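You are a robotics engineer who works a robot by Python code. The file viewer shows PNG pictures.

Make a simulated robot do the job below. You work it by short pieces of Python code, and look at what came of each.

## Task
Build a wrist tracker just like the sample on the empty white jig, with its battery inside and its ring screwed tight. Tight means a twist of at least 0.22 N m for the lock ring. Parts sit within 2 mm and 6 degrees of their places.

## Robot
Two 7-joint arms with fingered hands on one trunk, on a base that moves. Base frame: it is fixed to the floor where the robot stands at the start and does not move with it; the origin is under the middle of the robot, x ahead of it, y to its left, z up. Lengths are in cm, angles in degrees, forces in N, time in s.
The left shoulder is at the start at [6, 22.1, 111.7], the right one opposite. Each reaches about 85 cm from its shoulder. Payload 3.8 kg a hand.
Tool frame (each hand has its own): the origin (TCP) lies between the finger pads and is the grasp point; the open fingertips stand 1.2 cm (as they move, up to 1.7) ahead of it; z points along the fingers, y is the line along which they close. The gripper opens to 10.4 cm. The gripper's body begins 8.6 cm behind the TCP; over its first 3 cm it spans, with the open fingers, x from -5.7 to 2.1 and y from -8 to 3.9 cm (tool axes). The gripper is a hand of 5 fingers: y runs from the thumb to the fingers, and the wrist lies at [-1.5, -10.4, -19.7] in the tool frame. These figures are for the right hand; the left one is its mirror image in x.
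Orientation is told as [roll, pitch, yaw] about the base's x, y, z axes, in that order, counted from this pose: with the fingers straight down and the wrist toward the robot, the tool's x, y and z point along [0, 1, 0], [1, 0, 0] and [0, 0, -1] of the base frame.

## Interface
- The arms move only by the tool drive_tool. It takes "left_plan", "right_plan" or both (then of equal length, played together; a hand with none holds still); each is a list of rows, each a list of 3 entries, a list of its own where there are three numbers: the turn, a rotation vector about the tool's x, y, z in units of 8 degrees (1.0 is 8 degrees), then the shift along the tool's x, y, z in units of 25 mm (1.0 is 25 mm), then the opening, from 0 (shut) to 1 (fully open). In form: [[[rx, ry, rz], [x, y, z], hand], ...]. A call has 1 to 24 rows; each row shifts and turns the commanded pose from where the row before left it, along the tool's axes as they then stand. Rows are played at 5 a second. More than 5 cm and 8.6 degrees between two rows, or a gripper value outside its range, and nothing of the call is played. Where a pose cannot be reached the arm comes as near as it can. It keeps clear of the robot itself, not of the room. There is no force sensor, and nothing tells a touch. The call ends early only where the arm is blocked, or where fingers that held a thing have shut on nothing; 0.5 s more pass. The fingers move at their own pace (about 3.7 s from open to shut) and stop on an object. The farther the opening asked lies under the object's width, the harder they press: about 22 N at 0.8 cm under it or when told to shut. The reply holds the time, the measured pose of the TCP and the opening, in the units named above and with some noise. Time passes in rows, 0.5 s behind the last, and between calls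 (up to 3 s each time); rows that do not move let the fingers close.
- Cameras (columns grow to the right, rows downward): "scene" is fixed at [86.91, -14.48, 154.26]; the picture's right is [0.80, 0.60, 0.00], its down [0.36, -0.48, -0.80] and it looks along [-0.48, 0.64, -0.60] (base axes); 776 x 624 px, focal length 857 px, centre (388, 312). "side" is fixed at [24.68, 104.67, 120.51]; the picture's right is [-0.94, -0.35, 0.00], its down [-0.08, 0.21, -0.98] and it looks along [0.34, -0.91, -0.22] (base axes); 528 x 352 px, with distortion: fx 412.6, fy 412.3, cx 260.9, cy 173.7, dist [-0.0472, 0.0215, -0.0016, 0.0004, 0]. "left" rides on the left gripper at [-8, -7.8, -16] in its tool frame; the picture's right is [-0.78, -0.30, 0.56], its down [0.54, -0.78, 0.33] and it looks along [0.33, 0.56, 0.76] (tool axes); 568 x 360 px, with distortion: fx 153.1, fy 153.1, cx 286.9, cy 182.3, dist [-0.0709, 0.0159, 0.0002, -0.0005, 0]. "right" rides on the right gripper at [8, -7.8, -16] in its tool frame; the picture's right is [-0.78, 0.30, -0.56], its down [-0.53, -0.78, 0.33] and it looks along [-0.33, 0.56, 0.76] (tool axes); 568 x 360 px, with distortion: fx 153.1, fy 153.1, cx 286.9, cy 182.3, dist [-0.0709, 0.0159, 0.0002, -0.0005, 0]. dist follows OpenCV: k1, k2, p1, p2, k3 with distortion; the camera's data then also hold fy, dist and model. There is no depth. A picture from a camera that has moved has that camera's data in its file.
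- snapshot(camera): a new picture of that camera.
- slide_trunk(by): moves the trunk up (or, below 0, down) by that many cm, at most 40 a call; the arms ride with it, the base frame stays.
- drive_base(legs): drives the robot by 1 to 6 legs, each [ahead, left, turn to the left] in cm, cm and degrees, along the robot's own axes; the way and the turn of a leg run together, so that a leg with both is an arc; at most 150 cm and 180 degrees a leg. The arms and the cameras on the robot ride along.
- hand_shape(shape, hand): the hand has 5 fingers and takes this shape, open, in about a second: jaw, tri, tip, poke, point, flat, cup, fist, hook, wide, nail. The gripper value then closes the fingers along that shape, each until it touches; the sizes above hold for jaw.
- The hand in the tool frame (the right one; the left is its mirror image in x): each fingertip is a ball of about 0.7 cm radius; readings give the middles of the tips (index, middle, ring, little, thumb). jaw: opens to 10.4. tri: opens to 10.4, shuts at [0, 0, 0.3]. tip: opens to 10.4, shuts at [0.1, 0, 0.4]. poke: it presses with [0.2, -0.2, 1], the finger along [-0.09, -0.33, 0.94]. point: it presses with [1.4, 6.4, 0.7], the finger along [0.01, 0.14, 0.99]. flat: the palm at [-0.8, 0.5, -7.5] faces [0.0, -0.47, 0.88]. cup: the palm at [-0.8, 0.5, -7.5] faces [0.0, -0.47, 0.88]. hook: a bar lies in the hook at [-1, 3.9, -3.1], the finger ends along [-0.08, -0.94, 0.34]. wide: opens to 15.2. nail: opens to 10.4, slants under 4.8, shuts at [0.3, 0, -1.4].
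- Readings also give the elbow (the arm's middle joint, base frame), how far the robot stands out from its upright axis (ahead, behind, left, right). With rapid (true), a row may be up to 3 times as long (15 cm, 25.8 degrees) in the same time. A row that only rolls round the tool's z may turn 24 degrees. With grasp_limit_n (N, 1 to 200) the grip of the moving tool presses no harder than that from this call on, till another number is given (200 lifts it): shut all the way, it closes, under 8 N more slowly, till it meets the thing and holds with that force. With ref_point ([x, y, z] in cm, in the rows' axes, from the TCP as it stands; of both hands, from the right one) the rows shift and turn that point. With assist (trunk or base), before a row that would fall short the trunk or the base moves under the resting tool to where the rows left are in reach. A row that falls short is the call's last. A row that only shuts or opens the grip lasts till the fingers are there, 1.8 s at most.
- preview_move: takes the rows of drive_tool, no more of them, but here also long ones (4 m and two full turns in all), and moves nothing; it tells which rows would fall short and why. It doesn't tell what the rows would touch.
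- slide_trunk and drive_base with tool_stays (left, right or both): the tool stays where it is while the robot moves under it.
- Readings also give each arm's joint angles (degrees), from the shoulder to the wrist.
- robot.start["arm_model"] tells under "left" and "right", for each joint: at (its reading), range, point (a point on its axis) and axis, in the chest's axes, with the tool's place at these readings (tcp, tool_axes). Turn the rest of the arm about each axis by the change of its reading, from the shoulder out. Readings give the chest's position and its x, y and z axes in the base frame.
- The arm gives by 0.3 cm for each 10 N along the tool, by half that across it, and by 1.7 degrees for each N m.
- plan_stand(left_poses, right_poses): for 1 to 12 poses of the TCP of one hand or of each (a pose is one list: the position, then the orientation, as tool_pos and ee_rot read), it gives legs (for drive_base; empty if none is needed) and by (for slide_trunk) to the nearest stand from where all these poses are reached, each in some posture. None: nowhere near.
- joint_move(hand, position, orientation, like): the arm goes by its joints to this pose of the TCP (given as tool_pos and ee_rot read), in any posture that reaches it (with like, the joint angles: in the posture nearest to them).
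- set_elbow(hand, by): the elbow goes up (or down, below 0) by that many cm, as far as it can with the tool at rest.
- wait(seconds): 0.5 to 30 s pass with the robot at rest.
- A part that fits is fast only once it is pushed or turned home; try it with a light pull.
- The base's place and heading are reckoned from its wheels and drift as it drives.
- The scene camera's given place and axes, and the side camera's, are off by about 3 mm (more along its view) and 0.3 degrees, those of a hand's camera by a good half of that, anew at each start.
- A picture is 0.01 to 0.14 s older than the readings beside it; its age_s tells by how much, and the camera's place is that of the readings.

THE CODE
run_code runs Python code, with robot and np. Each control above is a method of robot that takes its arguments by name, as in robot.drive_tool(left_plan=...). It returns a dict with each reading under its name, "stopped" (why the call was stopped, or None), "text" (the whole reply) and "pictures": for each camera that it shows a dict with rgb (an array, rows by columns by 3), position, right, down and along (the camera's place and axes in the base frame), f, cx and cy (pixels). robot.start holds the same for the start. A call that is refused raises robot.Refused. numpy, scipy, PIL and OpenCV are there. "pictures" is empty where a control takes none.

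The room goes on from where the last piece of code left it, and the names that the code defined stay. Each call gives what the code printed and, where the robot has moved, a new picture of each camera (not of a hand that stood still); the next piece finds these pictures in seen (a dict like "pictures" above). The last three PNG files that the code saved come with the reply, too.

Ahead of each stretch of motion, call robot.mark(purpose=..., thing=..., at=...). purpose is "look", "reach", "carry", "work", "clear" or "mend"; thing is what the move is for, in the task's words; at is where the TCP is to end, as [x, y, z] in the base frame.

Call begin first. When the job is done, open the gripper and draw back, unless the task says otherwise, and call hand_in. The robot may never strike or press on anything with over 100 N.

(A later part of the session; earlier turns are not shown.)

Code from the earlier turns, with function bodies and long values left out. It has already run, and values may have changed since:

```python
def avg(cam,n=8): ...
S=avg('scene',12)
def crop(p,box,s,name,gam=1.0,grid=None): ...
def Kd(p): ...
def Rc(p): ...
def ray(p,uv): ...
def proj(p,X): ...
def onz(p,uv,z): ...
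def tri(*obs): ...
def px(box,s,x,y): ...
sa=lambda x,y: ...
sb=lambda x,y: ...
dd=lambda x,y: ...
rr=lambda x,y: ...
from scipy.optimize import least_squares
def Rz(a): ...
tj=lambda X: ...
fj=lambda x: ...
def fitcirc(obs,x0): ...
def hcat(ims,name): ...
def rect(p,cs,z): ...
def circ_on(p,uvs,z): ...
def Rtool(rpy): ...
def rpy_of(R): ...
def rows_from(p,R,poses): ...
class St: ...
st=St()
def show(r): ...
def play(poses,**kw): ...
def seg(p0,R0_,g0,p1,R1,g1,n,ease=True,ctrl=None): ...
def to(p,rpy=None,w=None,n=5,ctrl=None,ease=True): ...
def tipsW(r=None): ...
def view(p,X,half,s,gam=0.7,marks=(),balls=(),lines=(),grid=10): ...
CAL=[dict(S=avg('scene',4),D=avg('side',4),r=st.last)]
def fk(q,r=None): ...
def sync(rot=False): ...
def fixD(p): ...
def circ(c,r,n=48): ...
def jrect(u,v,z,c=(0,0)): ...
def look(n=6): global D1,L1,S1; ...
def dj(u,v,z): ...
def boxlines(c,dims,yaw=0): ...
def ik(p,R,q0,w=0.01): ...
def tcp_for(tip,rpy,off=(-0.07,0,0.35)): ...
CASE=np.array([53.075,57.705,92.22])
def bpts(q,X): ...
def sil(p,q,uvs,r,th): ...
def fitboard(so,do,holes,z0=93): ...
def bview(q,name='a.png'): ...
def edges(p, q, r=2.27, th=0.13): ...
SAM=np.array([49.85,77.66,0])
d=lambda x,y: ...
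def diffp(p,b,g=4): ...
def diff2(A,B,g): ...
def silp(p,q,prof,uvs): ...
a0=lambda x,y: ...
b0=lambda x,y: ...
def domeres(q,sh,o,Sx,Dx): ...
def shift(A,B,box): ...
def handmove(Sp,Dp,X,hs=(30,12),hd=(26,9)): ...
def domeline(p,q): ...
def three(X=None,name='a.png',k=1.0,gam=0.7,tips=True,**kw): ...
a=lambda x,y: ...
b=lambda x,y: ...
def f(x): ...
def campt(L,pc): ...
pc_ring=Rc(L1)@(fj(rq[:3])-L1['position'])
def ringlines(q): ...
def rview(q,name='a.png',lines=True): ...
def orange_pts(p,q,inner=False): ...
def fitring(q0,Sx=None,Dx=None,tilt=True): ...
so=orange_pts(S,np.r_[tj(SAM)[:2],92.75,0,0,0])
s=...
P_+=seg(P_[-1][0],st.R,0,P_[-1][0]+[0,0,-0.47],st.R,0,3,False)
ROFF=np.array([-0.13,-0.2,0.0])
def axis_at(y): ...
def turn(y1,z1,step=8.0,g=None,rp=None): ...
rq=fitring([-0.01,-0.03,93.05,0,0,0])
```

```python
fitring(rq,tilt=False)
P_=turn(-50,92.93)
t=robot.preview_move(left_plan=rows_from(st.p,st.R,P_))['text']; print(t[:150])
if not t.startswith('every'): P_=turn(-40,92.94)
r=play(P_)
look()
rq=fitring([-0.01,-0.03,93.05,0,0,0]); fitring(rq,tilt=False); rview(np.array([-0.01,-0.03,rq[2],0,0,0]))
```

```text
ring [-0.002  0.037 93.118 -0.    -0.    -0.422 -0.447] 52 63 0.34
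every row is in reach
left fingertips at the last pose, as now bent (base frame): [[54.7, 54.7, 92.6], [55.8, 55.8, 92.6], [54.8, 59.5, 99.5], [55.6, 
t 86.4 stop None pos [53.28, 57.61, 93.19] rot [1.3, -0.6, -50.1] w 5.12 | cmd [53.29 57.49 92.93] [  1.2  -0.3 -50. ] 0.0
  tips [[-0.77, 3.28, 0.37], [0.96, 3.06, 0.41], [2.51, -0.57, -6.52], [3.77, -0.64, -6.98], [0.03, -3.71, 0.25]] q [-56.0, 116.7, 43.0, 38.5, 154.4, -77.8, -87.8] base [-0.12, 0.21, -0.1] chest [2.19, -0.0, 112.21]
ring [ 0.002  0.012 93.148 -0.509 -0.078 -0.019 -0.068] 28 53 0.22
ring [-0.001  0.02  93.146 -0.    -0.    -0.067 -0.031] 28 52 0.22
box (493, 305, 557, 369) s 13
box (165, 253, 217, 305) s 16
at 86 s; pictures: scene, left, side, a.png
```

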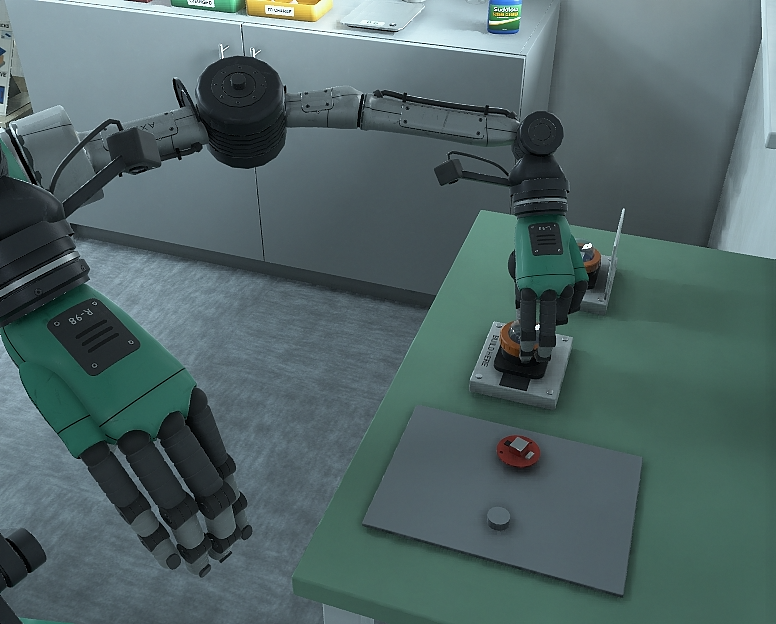

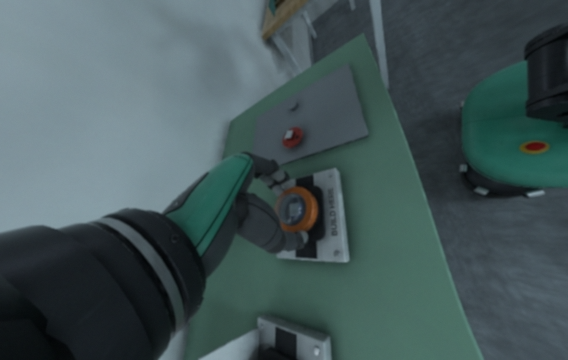

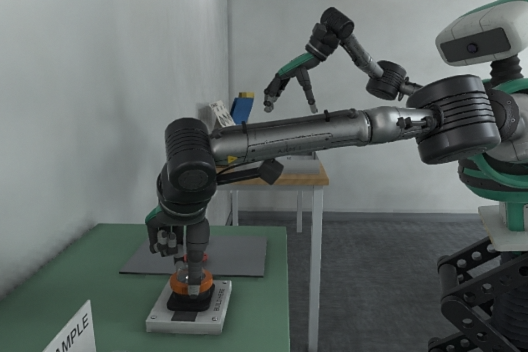

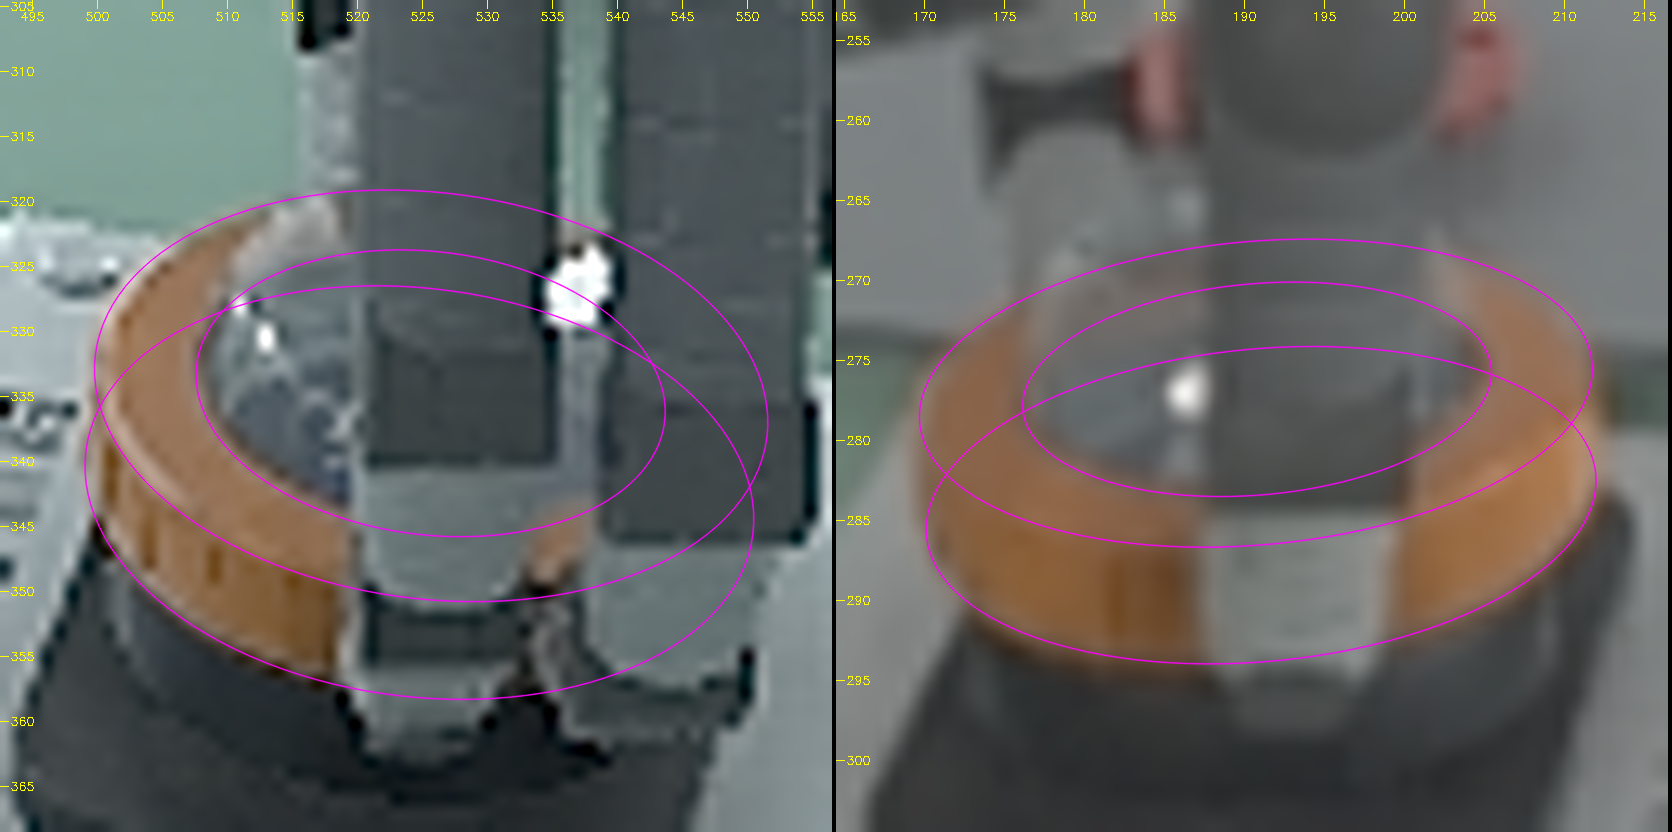

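```python
def windback(z,y1=120,w=8.0):
    robot.mark(purpose='reach',thing='lock ring',at=[52.9,57.55,z])
    y0=rpy_of(st.R)[2]; g=w/10.4
    p=axis_at(y1)-Rtool([0,0,y1])@ROFF; p[2]=z; p[:2]=0.6*p[:2]+0.4*np.array([53.06,57.56])
    P_=[(st.p+[0,0,0.1],st.R,g)]*3
    P_+=seg(P_[-1][0],st.R,g,p,Rtool([0,0,y0+8]),g,1)
    n=int(np.ceil((y1-y0-8)/14))
    P_+=[(p,Rtool([0,0,y0+8+(y1-y0-8)*i/n]),g) for i in range(1,n+1)]
    return play(P_)
_rf=rows_from
def rows_from(p,R,poses):
    return [[[0.0 if abs(v)<1e-7 else float(v) for v in a],[0.0 if abs(v)<1e-7 else float(v) for v in b],g] for a,b,g in _rf(p,R,poses)]
r=windback(92.85)
look()
rq=fitring([-0.01,-0.03,93.05,0,0,0]); fitring(rq,tilt=False); rview(np.array([-0.01,-0.03,rq[2],0,0,0]))
print([ (Rz(120).T@(t-[CASE[0],CASE[1],rq[2]])).round(2) for t in tipsW()[[0,1,4]]])
```

```text
t 90.1 stop None pos [52.97, 57.51, 92.9] rot [0.1, -0.1, 120.0] w 8.06 | cmd [52.93 57.5  92.85] [  0.   0. 120.] 8.0
  tips [[-0.9, 4.64, 0.44], [0.92, 4.69, 0.48], [2.45, -0.68, -5.46], [3.56, -0.88, -6.15], [0.05, -4.76, 0.31]] q [-48.1, 132.9, 30.0, 59.1, 94.5, -91.0, 119.5] base [-0.12, 0.21, -0.1] chest [2.21, -0.0, 112.19]
ring [-0.017  0.004 93.144 -0.006 -0.042 -0.253 -0.019] 54 41 0.22
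ring [-0.017  0.004 93.144  0.    -0.    -0.254 -0.018] 54 41 0.22
box (493, 305, 557, 369) s 13
box (165, 253, 217, 305) s 16
[array([ 4.52, -0.71, -0.68]), array([ 4.57,  1.11, -0.71]), array([-4.88,  0.24, -0.56])]
at 90 s; pictures: scene, left, side, a.png
```

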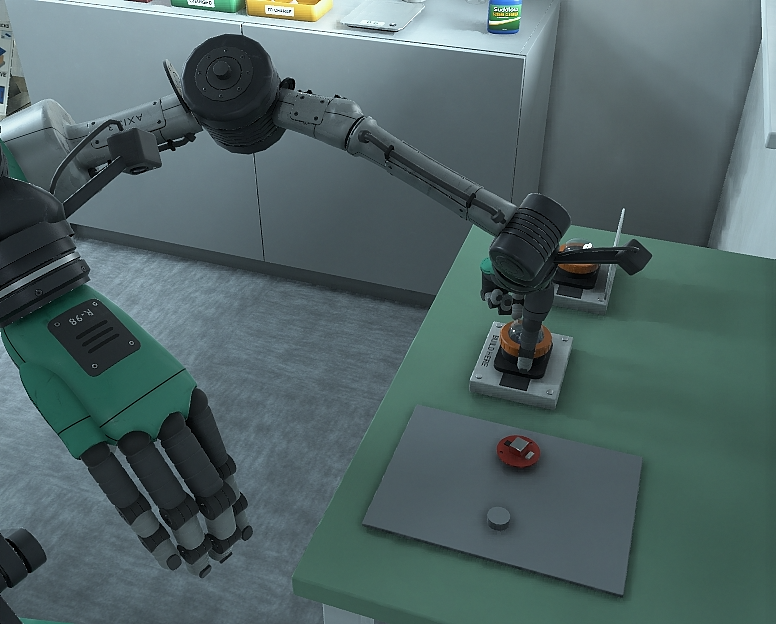

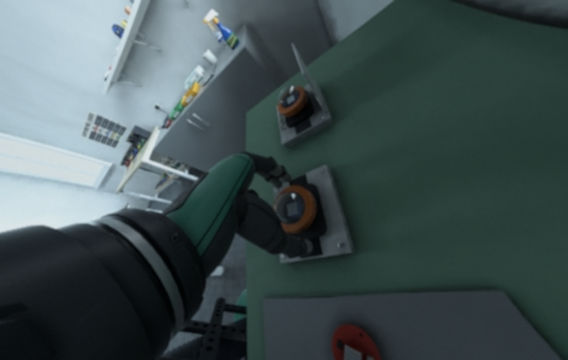

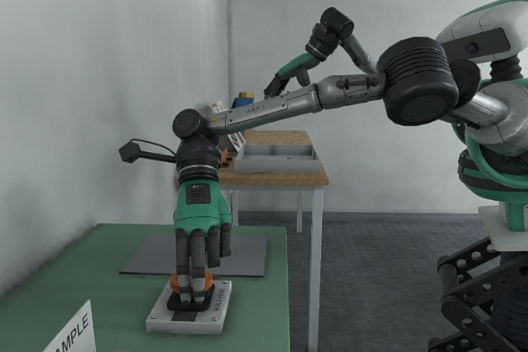

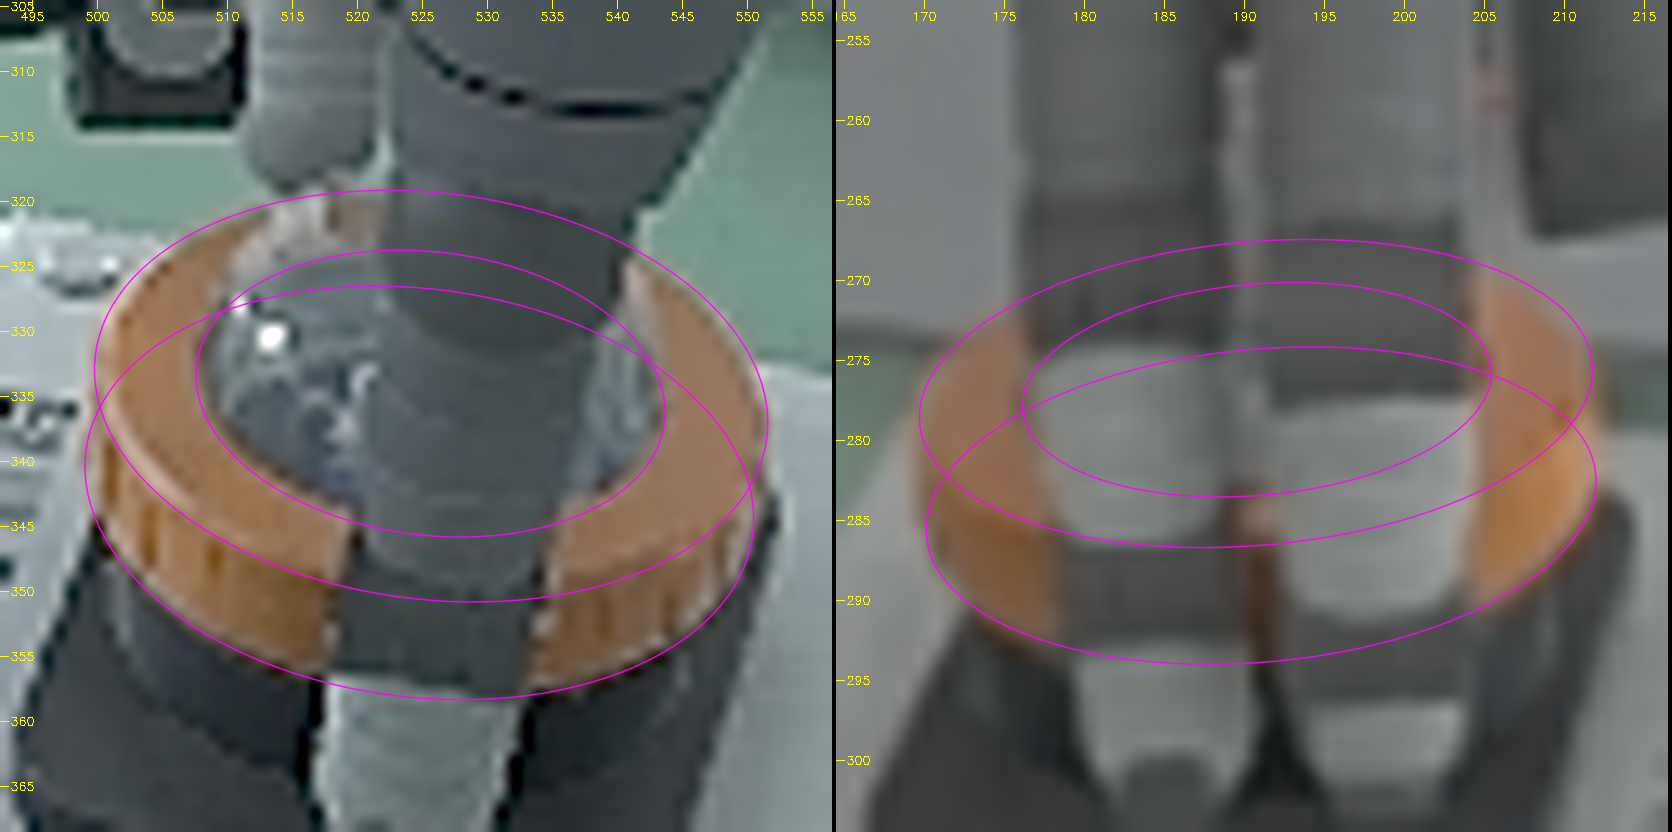

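```python
def axis_at(y): return np.array([53.06,57.53,0])
ROFF=np.array([-0.1,-0.2,0.0])
def grip(z,F,nw=5):
    robot.mark(purpose='work',thing='lock ring',at=[53.27,57.47,z-0.15])
    p=axis_at(0)-st.R@ROFF; p[2]=z
    return [(p,st.R,7.0/10.4)]+[(p,st.R,0.0)]*nw
def stroke(z,dz,F=10,y1=-45):
    P_=grip(z,F); r=play(P_,grasp_limit_n=F)
    T_=turn(y1,z-dz); T_=[(p-[0,0,0.1*min(1,(i+1)/2)],R,g) for i,(p,R,g) in enumerate(T_)]
    return play(T_)
r=stroke(92.97,0.1)
look()
rq=fitring(rq); fitring(rq,tilt=False); rview(np.array([-0.01,-0.03,rq[2],0,0,0]))
```

```text
t 92.5 stop None pos [52.88, 57.74, 93.05] rot [0.1, -0.1, 119.9] w 5.14 | cmd [52.87 57.65 92.97] [  0.   0. 120.] 0.0
  tips [[-0.95, 3.01, 0.35], [0.84, 2.96, 0.38], [2.51, -0.7, -6.31], [3.63, -0.57, -6.89], [-0.06, -3.81, 0.27]] q [-47.9, 132.6, 29.9, 59.0, 94.3, -91.0, 119.2] base [-0.12, 0.21, -0.1] chest [2.22, 0.01, 112.19]
t 97.1 stop None pos [53.31, 57.47, 92.99] rot [0.1, -0.1, -45.2] w 5.12 | cmd [53.27 57.46 92.77] [  0.   0. -45.] 0.0
  tips [[-0.95, 3.01, 0.35], [0.84, 2.96, 0.38], [2.49, -0.5, -6.53], [3.69, -0.58, -6.99], [0.1, -3.71, 0.25]] q [-52.8, 114.9, 40.9, 42.8, 152.7, -74.0, -82.1] base [-0.12, 0.21, -0.1] chest [2.23, -0.03, 112.19]
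ring [-0.008  0.016 93.077 -0.533 -0.478 -0.139 -0.134] 30 53 0.19
ring [-0.009  0.013 93.071 -0.    -0.    -0.222 -0.08 ] 30 53 0.2
box (493, 306, 557, 370) s 13
box (165, 254, 217, 306) s 16
at 97 s; pictures: scene, left, side, a.png
```

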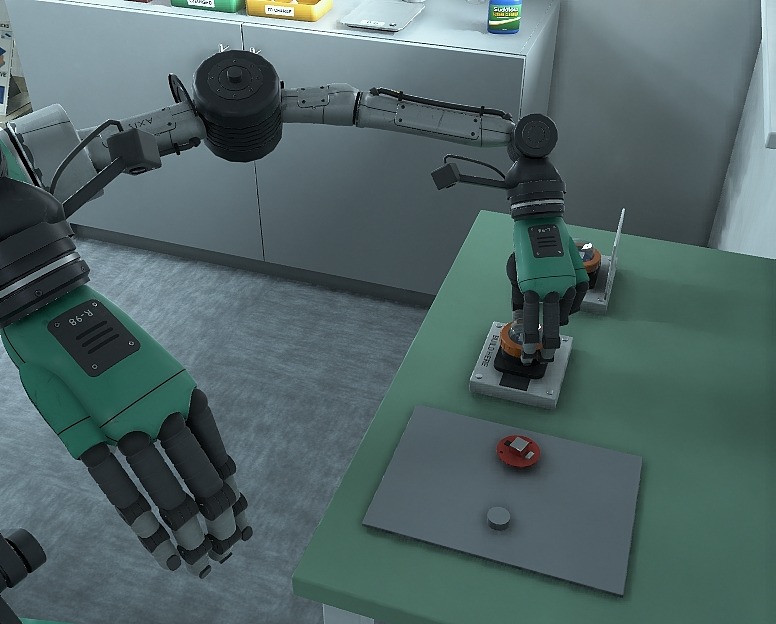

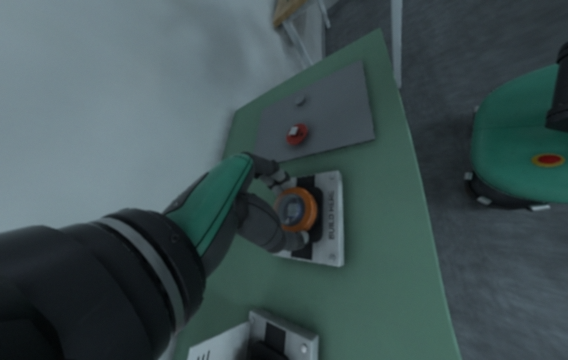

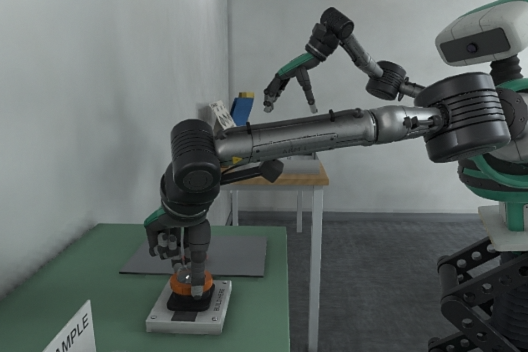

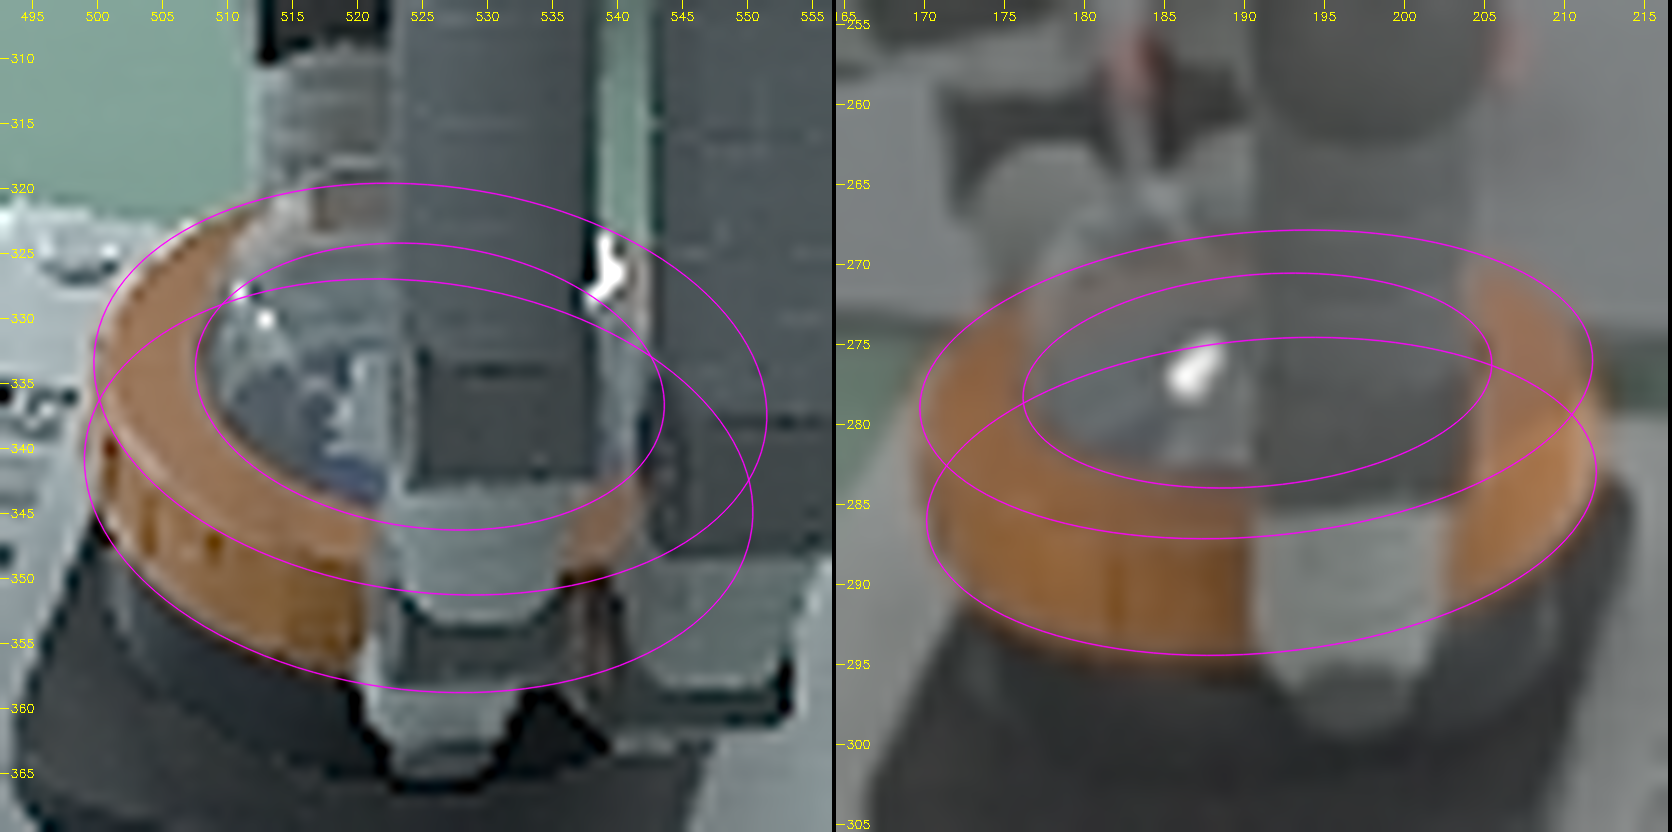

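```python
def windback(z,y1=120,w=8.0):
    robot.mark(purpose='reach',thing='lock ring',at=[52.87,57.65,z])
    y0=rpy_of(st.R)[2]; g=w/10.4
    p=axis_at(y1)-Rtool([0,0,y1])@ROFF; p[2]=z
    P_=[(st.p+[0,0,0.1],st.R,g)]*3
    P_+=seg(P_[-1][0],st.R,g,p,Rtool([0,0,y0+8]),g,1)
    n=int(np.ceil((y1-y0-8)/14))
    P_+=[(p,Rtool([0,0,y0+8+(y1-y0-8)*i/n]),g) for i in range(1,n+1)]
    return play(P_)
def stroke(dz,F=10,y1=-45):
    robot.mark(purpose='work',thing='lock ring',at=list((axis_at(0)-Rtool([0,0,y1])@ROFF)[:2])+[st.p[2]-dz-0.05])
    z=st.p[2]; play([(st.p,st.R,0.0)]*4,grasp_limit_n=F)
    T_=turn(y1,z-dz); T_=[(p-[0,0,0.05*min(1,(i+1)/2)],R,g) for i,(p,R,g) in enumerate(T_)]
    return play(T_)
hs=[93.071]
for k in range(3):
    r=windback(hs[-1]-0.2)
    if r['stopped']: break
    r=stroke(0.07)
    look(4); q=fitring([-0.01,0,hs[-1]-0.07,0,0,0],tilt=False); hs.append(q[2])
    if r['stopped'] or hs[-2]-hs[-1]<0.04: break
print(hs); rview(np.array([-0.01,0,hs[-1],0,0,0]))
```

```text
t 101.8 stop None pos [52.91, 57.65, 93.1] rot [0.1, -0.1, 120.0] w 8.14 | cmd [52.87 57.65 92.87] [  0.   0. 120.] 8.0
  tips [[-0.93, 4.68, 0.46], [0.89, 4.77, 0.29], [2.53, -0.76, -5.49], [3.73, -0.82, -6.22], [-0.01, -4.83, 0.33]] q [-48.2, 133.0, 29.6, 58.7, 94.9, -90.7, 119.1] base [-0.12, 0.21, -0.1] chest [2.03, -0.03, 112.24]
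t 104.2 stop None pos [52.89, 57.81, 92.99] rot [0.2, -0.1, 119.8] w 5.18 | cmd [52.87 57.65 92.87] [  0.   0. 120.] 0.0
  tips [[-0.85, 3.19, 0.37], [0.89, 3.0, 0.39], [2.49, -0.59, -6.49], [3.6, -0.67, -6.97], [-0.01, -3.83, 0.35]] q [-48.2, 133.0, 29.6, 58.6, 94.8, -90.7, 118.9] base [-0.12, 0.21, -0.1] chest [2.06, -0.02, 112.24]
t 108.9 stop None pos [53.28, 57.46, 92.96] rot [-0.2, 0.0, -45.4] w 5.04 | cmd [53.27 57.46 92.75] [  0.   0. -45.] 0.0
  tips [[-0.85, 3.19, 0.37], [0.89, 3.0, 0.39], [2.44, -0.38, -6.47], [3.72, -0.62, -7.02], [0.01, -3.71, 0.31]] q [-53.8, 115.4, 41.3, 41.6, 153.2, -74.8, -82.4] base [-0.12, 0.21, -0.1] chest [2.33, 0.12, 112.15]
ring [ 0.002  0.003 93.008 -0.    -0.    -0.143 -0.083] 29 53 0.19
t 113.8 stop None pos [52.75, 57.57, 93.1] rot [0.3, -0.1, 119.9] w 7.99 | cmd [52.87 57.65 92.81] [  0.   0. 120.] 8.0
  tips [[-0.89, 4.64, 0.44], [0.85, 4.73, 0.29], [2.43, -0.68, -5.61], [3.58, -0.83, -6.18], [0.06, -4.73, 0.21]] q [-47.5, 133.3, 28.2, 59.1, 95.8, -90.3, 119.1] base [-0.12, 0.21, -0.1] chest [2.15, 0.04, 112.22]
t 116.1 stop None pos [52.77, 57.61, 93.08] rot [0.2, 0.0, 119.7] w 5.2 | cmd [52.87 57.65 92.81] [  0.   0. 120.] 0.0
  tips [[-0.95, 3.1, 0.4], [0.71, 3.13, 0.41], [2.36, -0.64, -6.35], [3.65, -0.7, -6.82], [0.11, -3.74, 0.37]] q [-47.4, 133.2, 28.2, 59.2, 95.8, -90.2, 119.0] base [-0.12, 0.21, -0.1] chest [2.18, 0.05, 112.22]
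t 120.7 stop None pos [53.44, 57.68, 93.01] rot [0.4, 0.1, -45.1] w 5.17 | cmd [53.27 57.46 92.69] [  0.   0. -45.] 0.0
  tips [[-0.79, 3.14, 0.38], [0.9, 3.12, 0.38], [2.52, -0.56, -6.62], [3.67, -0.58, -7.04], [0.11, -3.83, 0.32]] q [-52.8, 115.1, 40.6, 42.6, 152.6, -74.0, -82.0] base [-0.12, 0.21, -0.1] chest [2.3, 0.12, 112.17]
ring [-0.008  0.004 92.935 -0.    -0.    -0.219 -0.108] 31 53 0.19
t 125.2 stop None pos [53.09, 57.54, 93.11] rot [-0.1, 0.1, 119.9] w 8.2 | cmd [52.87 57.65 92.73] [  0.   0. 120.] 8.0
  tips [[-0.75, 4.73, 0.38], [0.88, 4.66, 0.36], [2.52, -0.7, -5.52], [3.59, -0.81, -6.24], [-0.03, -4.81, 0.33]] q [-46.9, 133.6, 27.6, 59.3, 96.3, -89.9, 119.3] base [-0.12, 0.21, -0.1] chest [2.22, -0.06, 112.1]
t 127.7 stop None pos [52.9, 57.58, 92.99] rot [-0.2, 0.1, 119.6] w 5.19 | cmd [52.87 57.65 92.73] [  0.   0. 120.] 0.0
  tips [[-0.93, 3.28, 0.4], [0.88, 3.24, 0.48], [2.51, -0.64, -6.38], [3.59, -0.65, -6.93], [-0.03, -3.64, 0.31]] q [-46.7, 133.4, 27.5, 59.7, 96.1, -89.8, 119.3] base [-0.12, 0.21, -0.1] chest [2.17, -0.04, 112.11]
t 132.4 stop None pos [53.43, 57.53, 92.95] rot [0.1, 0.1, -45.6] w 5.12 | cmd [53.27 57.46 92.61] [  0.   0. -45.] 0.0
  tips [[-0.99, 3.17, 0.4], [0.95, 3.15, 0.39], [2.54, -0.38, -6.6], [3.71, -0.61, -7.03], [0.0, -3.77, 0.25]] q [-52.7, 115.3, 40.3, 42.3, 153.1, -74.5, -82.4] base [-0.12, 0.21, -0.1] chest [2.18, -0.01, 112.11]
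ring [-0.004  0.004 92.865 -0.    -0.    -0.22  -0.053] 29 53 0.2
[93.071, np.float64(93.0080799810774), np.float64(92.9346741918094), np.float64(92.86460789809638)]
box (492, 307, 556, 371) s 13
box (165, 255, 217, 307) s 16
at 132 s; pictures: scene, side, a.png
```

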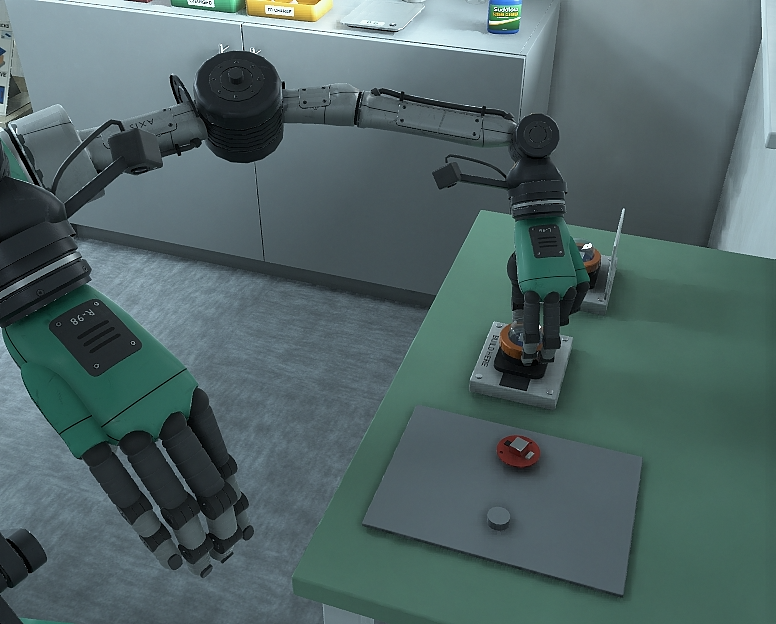

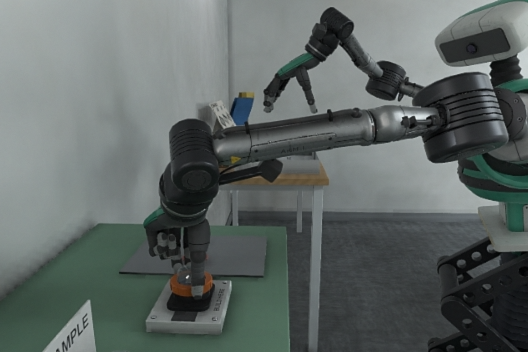

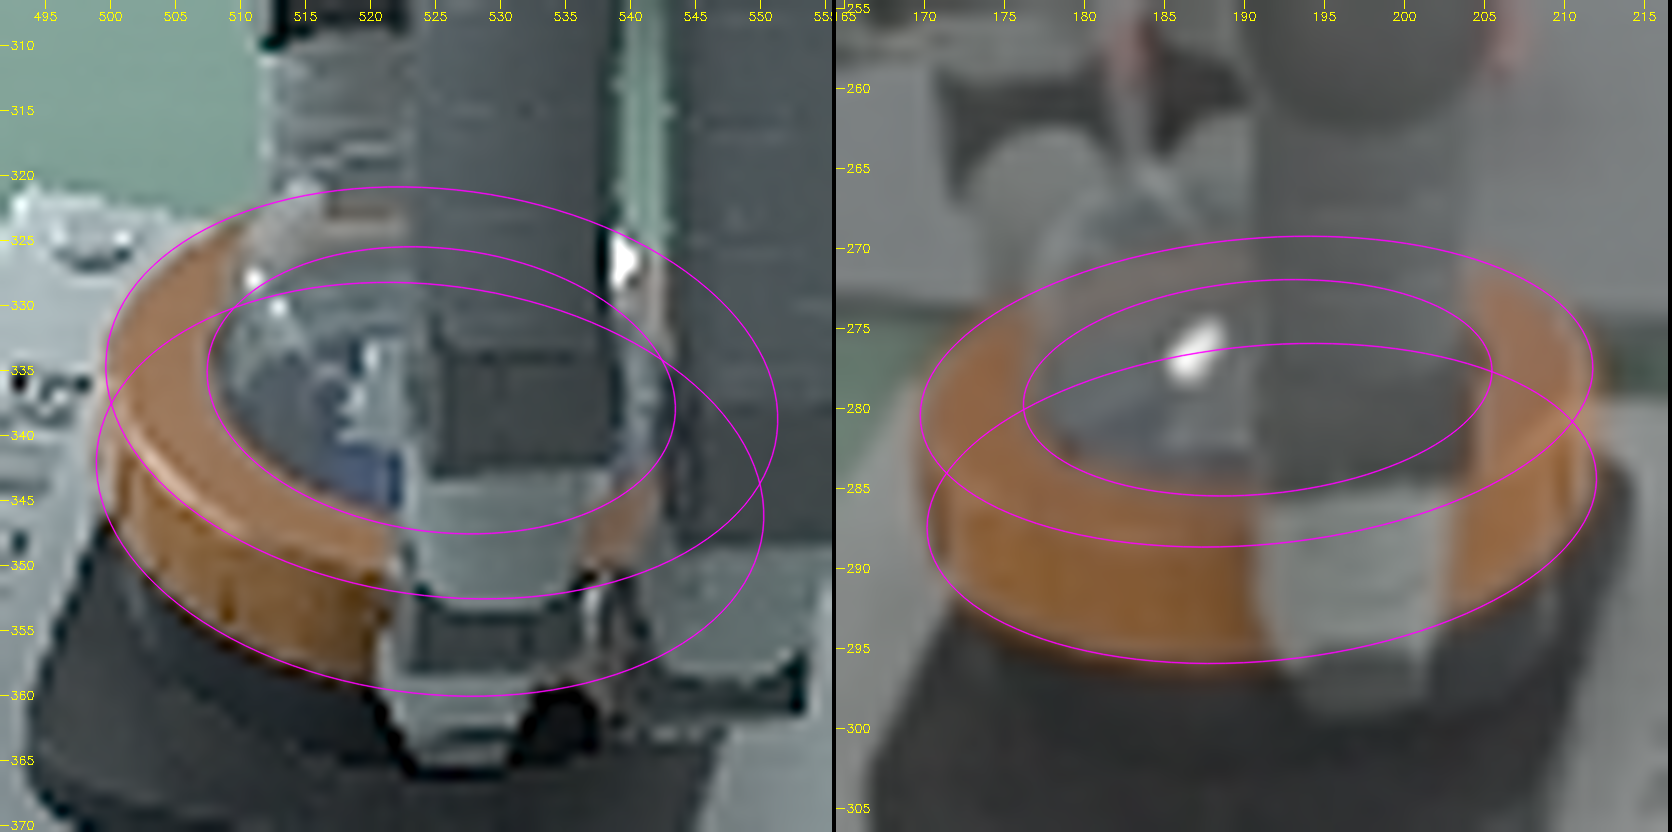

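```python
def twist():
    T=np.array(st.last['left_fingertips']); return round((T[0,0]+T[1,0])/2-T[4,0],2), round(st.last['left_ee_rot'][2]-rpy_of(st.R)[2],2)
LOG=[]
def part(y1,dz):
    r=play(turn(y1,st.p[2]-dz)); look(4); q=fitring([-0.01,0,hs[-1],0,0,0],tilt=False); LOG.append((y1,q[2].round(3),twist(),len(CAL)-1)); print('   >>',LOG[-1]); return r
r=windback(92.5)
robot.mark(purpose='work',thing='lock ring',at=[53.27,57.46,92.6])
play([(st.p,st.R,0.0)]*4,grasp_limit_n=10); print(twist())
for y in (65,10,-45):
    r=part(y,0.03)
    if r['stopped'] or twist()[0]>0.3: break
rview(np.array([-0.01,0,LOG[-1][1],0,0,0]))
```

```text
t 137.0 stop None pos [52.8, 57.53, 92.79] rot [0.1, 0.2, 119.8] w 8.1 | cmd [52.87 57.65 92.5 ] [  0.   0. 120.] 8.0
  tips [[-0.91, 4.64, 0.35], [0.85, 4.73, 0.37], [2.52, -0.68, -5.44], [3.66, -0.92, -6.18], [-0.04, -4.84, 0.27]] q [-46.8, 133.6, 27.2, 59.6, 96.5, -89.7, 119.3] base [-0.12, 0.21, -0.1] chest [2.2, 0.1, 112.17]
t 139.2 stop None pos [52.8, 57.54, 92.75] rot [0.2, 0.1, 119.5] w 5.16 | cmd [52.87 57.65 92.5 ] [  0.   0. 120.] 0.0
  tips [[-0.88, 3.31, 0.35], [0.84, 3.22, 0.39], [2.53, -0.71, -6.3], [3.58, -0.67, -6.86], [0.03, -3.59, 0.36]] q [-46.7, 133.5, 27.2, 59.8, 96.4, -89.6, 119.2] base [-0.12, 0.21, -0.1] chest [2.23, 0.09, 112.17]
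(np.float64(-0.05), np.float64(-0.5))
t 141.0 stop None pos [52.93, 57.89, 92.72] rot [0.0, 0.1, 64.5] w 5.13 | cmd [53.05 57.75 92.47] [ 0.  0. 65.] 0.0
  tips [[-0.81, 3.26, 0.43], [0.89, 3.15, 0.41], [2.48, -0.42, -6.65], [3.67, -0.69, -7.13], [0.01, -3.5, 0.31]] q [-22.8, 112.9, 18.2, 87.1, 72.5, -65.5, 82.2] base [-0.12, 0.22, -0.1] chest [2.17, 0.15, 112.17]
ring [-0.003 -0.    92.818 -0.     0.    -0.474 -0.189] 47 47 0.18
   >> (65, np.float64(92.818), (np.float64(0.03), np.float64(-0.5)), 45)
t 142.9 stop None pos [53.29, 57.62, 92.84] rot [0.2, 0.0, 9.6] w 5.12 | cmd [53.24 57.66 92.44] [ 0.  0. 10.] 0.0
  tips [[-0.81, 3.26, 0.43], [0.89, 3.15, 0.41], [2.48, -0.42, -6.65], [3.67, -0.69, -7.13], [0.08, -3.59, 0.3]] q [-13.1, 96.7, 19.0, 81.9, 93.5, -49.5, 4.9] base [-0.12, 0.21, -0.1] chest [2.21, -0.02, 112.24]
ring [-0.008 -0.01  92.804 -0.    -0.    -0.442 -0.147] 54 52 0.21
   >> (10, np.float64(92.804), (np.float64(-0.04), np.float64(-0.4)), 46)
t 144.9 stop None pos [53.31, 57.66, 92.83] rot [0.1, -0.2, -45.6] w 5.08 | cmd [53.27 57.46 92.41] [  0.   0. -45.] 0.0
  tips [[-0.82, 3.19, 0.42], [0.89, 3.15, 0.41], [2.48, -0.42, -6.65], [3.67, -0.69, -7.13], [0.0, -3.55, 0.32]] q [-53.3, 115.5, 40.4, 41.7, 153.7, -74.7, -82.9] base [-0.12, 0.21, -0.1] chest [2.23, 0.0, 112.24]
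ring [-0.005  0.013 92.799 -0.    -0.    -0.184 -0.05 ] 29 53 0.21
   >> (-45, np.float64(92.799), (np.float64(0.04), np.float64(-0.6)), 47)
box (492, 308, 556, 372) s 13
box (165, 256, 217, 308) s 16
at 145 s; pictures: scene, side, a.png
```

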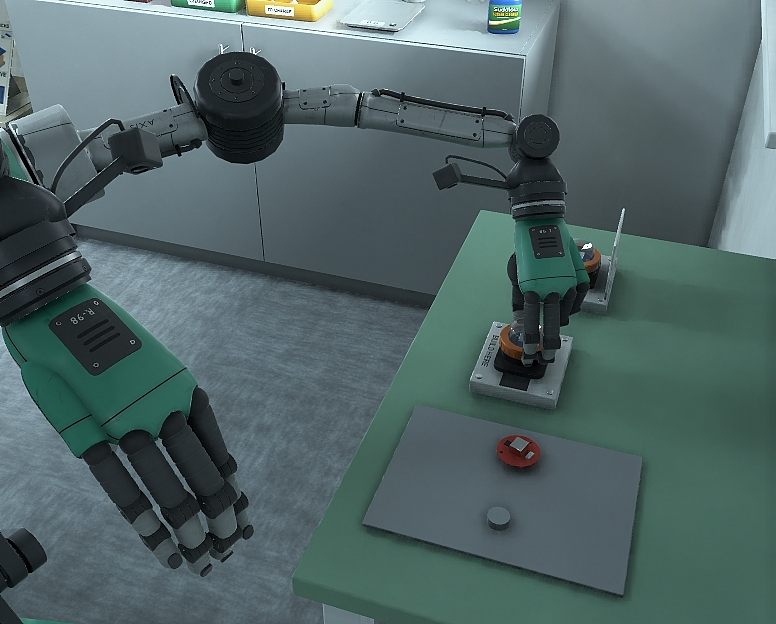

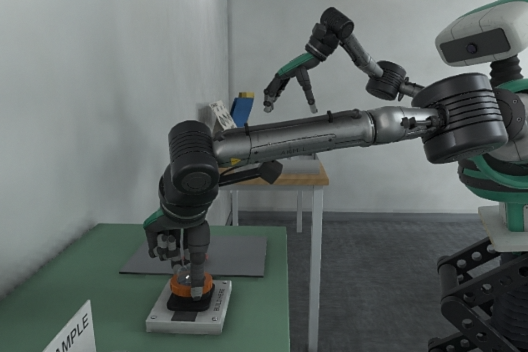

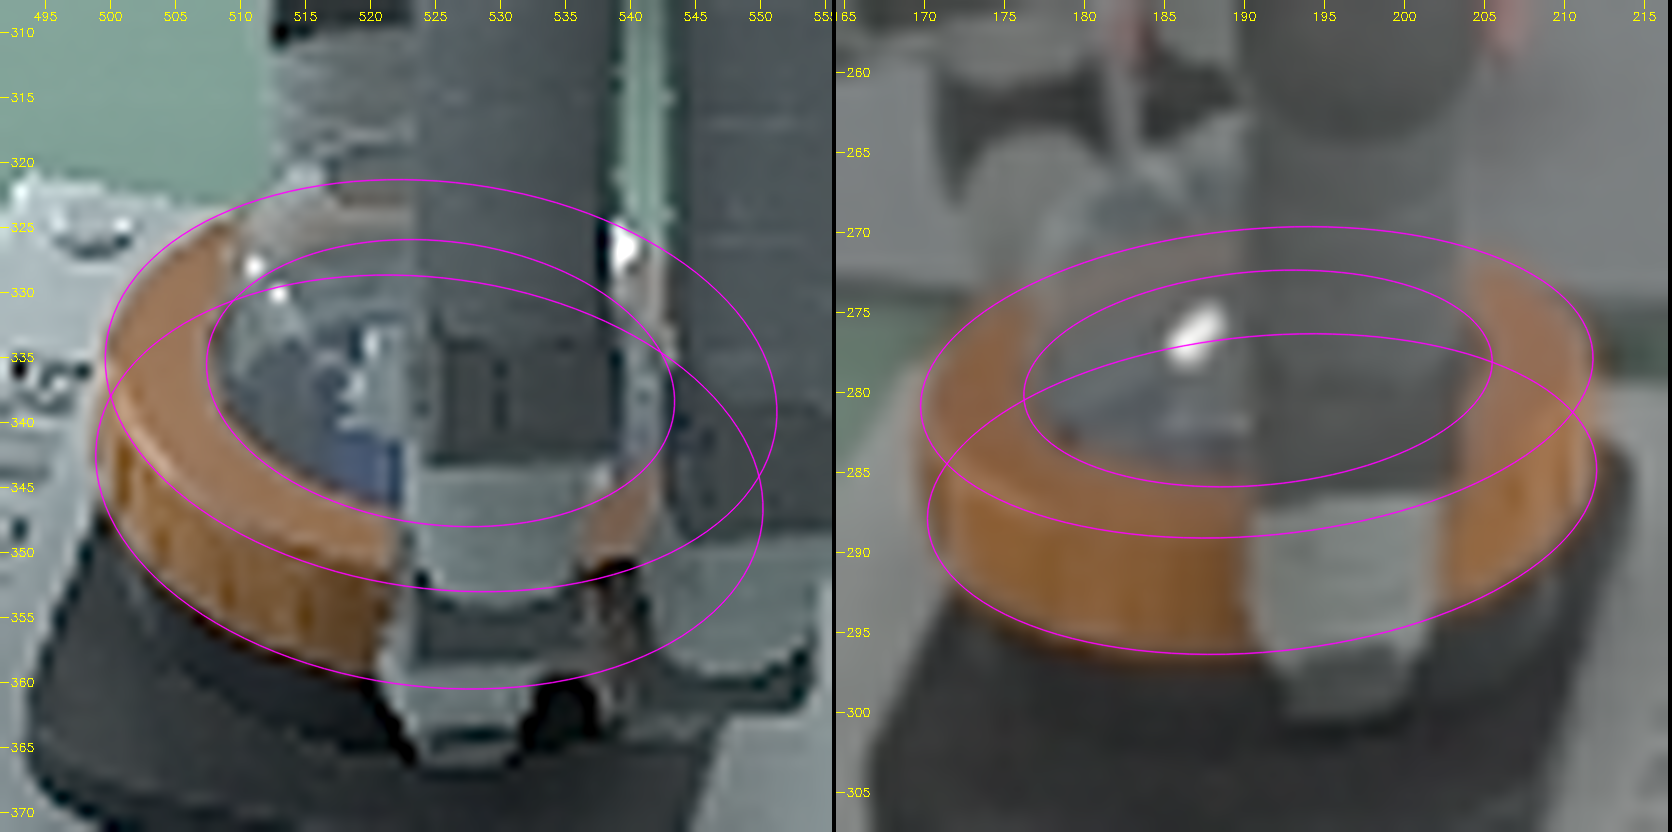

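```python
hs.append(92.799)
r=windback(92.38)
robot.mark(purpose='work',thing='lock ring',at=[53.27,57.46,92.6])
play([(st.p,st.R,0.0)]*4,grasp_limit_n=10); t0=twist(); print(t0)
for y in (80,40,0,-45):
    r=part(y,0.02)
    if r['stopped'] or twist()[0]>0.28: break
rview(np.array([-0.01,0,LOG[-1][1],0,0,0]),lines=False)
```

```text
t 149.5 stop None pos [52.93, 57.57, 92.8] rot [0.0, -0.2, 119.5] w 8.12 | cmd [52.87 57.65 92.38] [  0.   0. 120.] 8.0
  tips [[-0.9, 4.68, 0.35], [0.92, 4.72, 0.38], [2.49, -0.7, -5.51], [3.54, -0.81, -6.21], [0.05, -4.84, 0.28]] q [-46.6, 133.8, 26.6, 59.9, 96.7, -89.4, 119.5] base [-0.12, 0.21, -0.1] chest [2.22, -0.07, 112.24]
t 152.3 stop None pos [52.94, 57.56, 92.77] rot [0.1, -0.2, 119.3] w 5.24 | cmd [52.87 57.65 92.38] [  0.   0. 120.] 0.0
  tips [[-0.91, 3.24, 0.41], [0.92, 3.17, 0.4], [2.5, -0.6, -6.4], [3.58, -0.72, -6.87], [-0.02, -3.59, 0.37]] q [-46.5, 133.8, 26.6, 60.1, 96.5, -89.4, 119.4] base [-0.12, 0.21, -0.1] chest [2.24, -0.07, 112.24]
(np.float64(0.03), np.float64(-0.7))
t 153.8 stop None pos [52.94, 57.77, 92.84] rot [0.2, -0.2, 79.5] w 5.21 | cmd [53.   57.74 92.36] [ 0.  0. 80.] 0.0
  tips [[-0.77, 3.26, 0.45], [0.91, 3.05, 0.45], [2.48, -0.53, -6.58], [3.74, -0.58, -7.17], [-0.02, -3.59, 0.37]] q [-28.5, 119.4, 19.8, 83.1, 77.3, -71.6, 95.7] base [-0.12, 0.21, -0.1] chest [2.23, -0.04, 112.24]
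ring [ 0.021 -0.021 92.762 -0.    -0.    -0.532 -0.102] 40 36 0.16
   >> (80, np.float64(92.762), (np.float64(0.09), np.float64(-0.5)), 48)
t 155.3 stop None pos [53.17, 57.84, 92.66] rot [0.5, -0.1, 39.2] w 5.21 | cmd [53.15 57.74 92.34] [ 0.  0. 40.] 0.0
  tips [[-0.85, 3.24, 0.44], [0.96, 3.22, 0.37], [2.51, -0.4, -6.65], [3.74, -0.58, -7.17], [0.12, -3.64, 0.28]] q [-13.1, 102.3, 15.2, 89.1, 72.3, -56.1, 52.4] base [-0.12, 0.22, -0.1] chest [2.21, 0.01, 112.24]
ring [-0.012  0.01  92.734 -0.     0.    -0.473 -0.293] 58 56 0.19
   >> (40, np.float64(92.734), (np.float64(-0.06), np.float64(-0.8)), 49)
t 156.7 stop None pos [53.33, 57.85, 92.8] rot [0.4, 0.2, -0.4] w 5.23 | cmd [53.26 57.63 92.32] [0. 0. 0.] 0.0
  tips [[-0.75, 3.21, 0.4], [0.85, 3.06, 0.31], [2.51, -0.4, -6.65], [3.74, -0.58, -7.17], [-0.27, -3.73, 0.27]] q [-17.2, 98.9, 20.7, 77.1, 106.8, -48.6, -13.3] base [-0.12, 0.21, -0.1] chest [2.23, 0.02, 112.24]
ring [-0.033 -0.049 92.762 -0.     0.    -0.516  0.137] 54 46 0.21
   >> (0, np.float64(92.762), (np.float64(0.32), np.float64(-0.4)), 50)
box (492, 308, 556, 372) s 13
box (165, 256, 217, 308) s 16
at 157 s; pictures: scene, left, side, a.png
```

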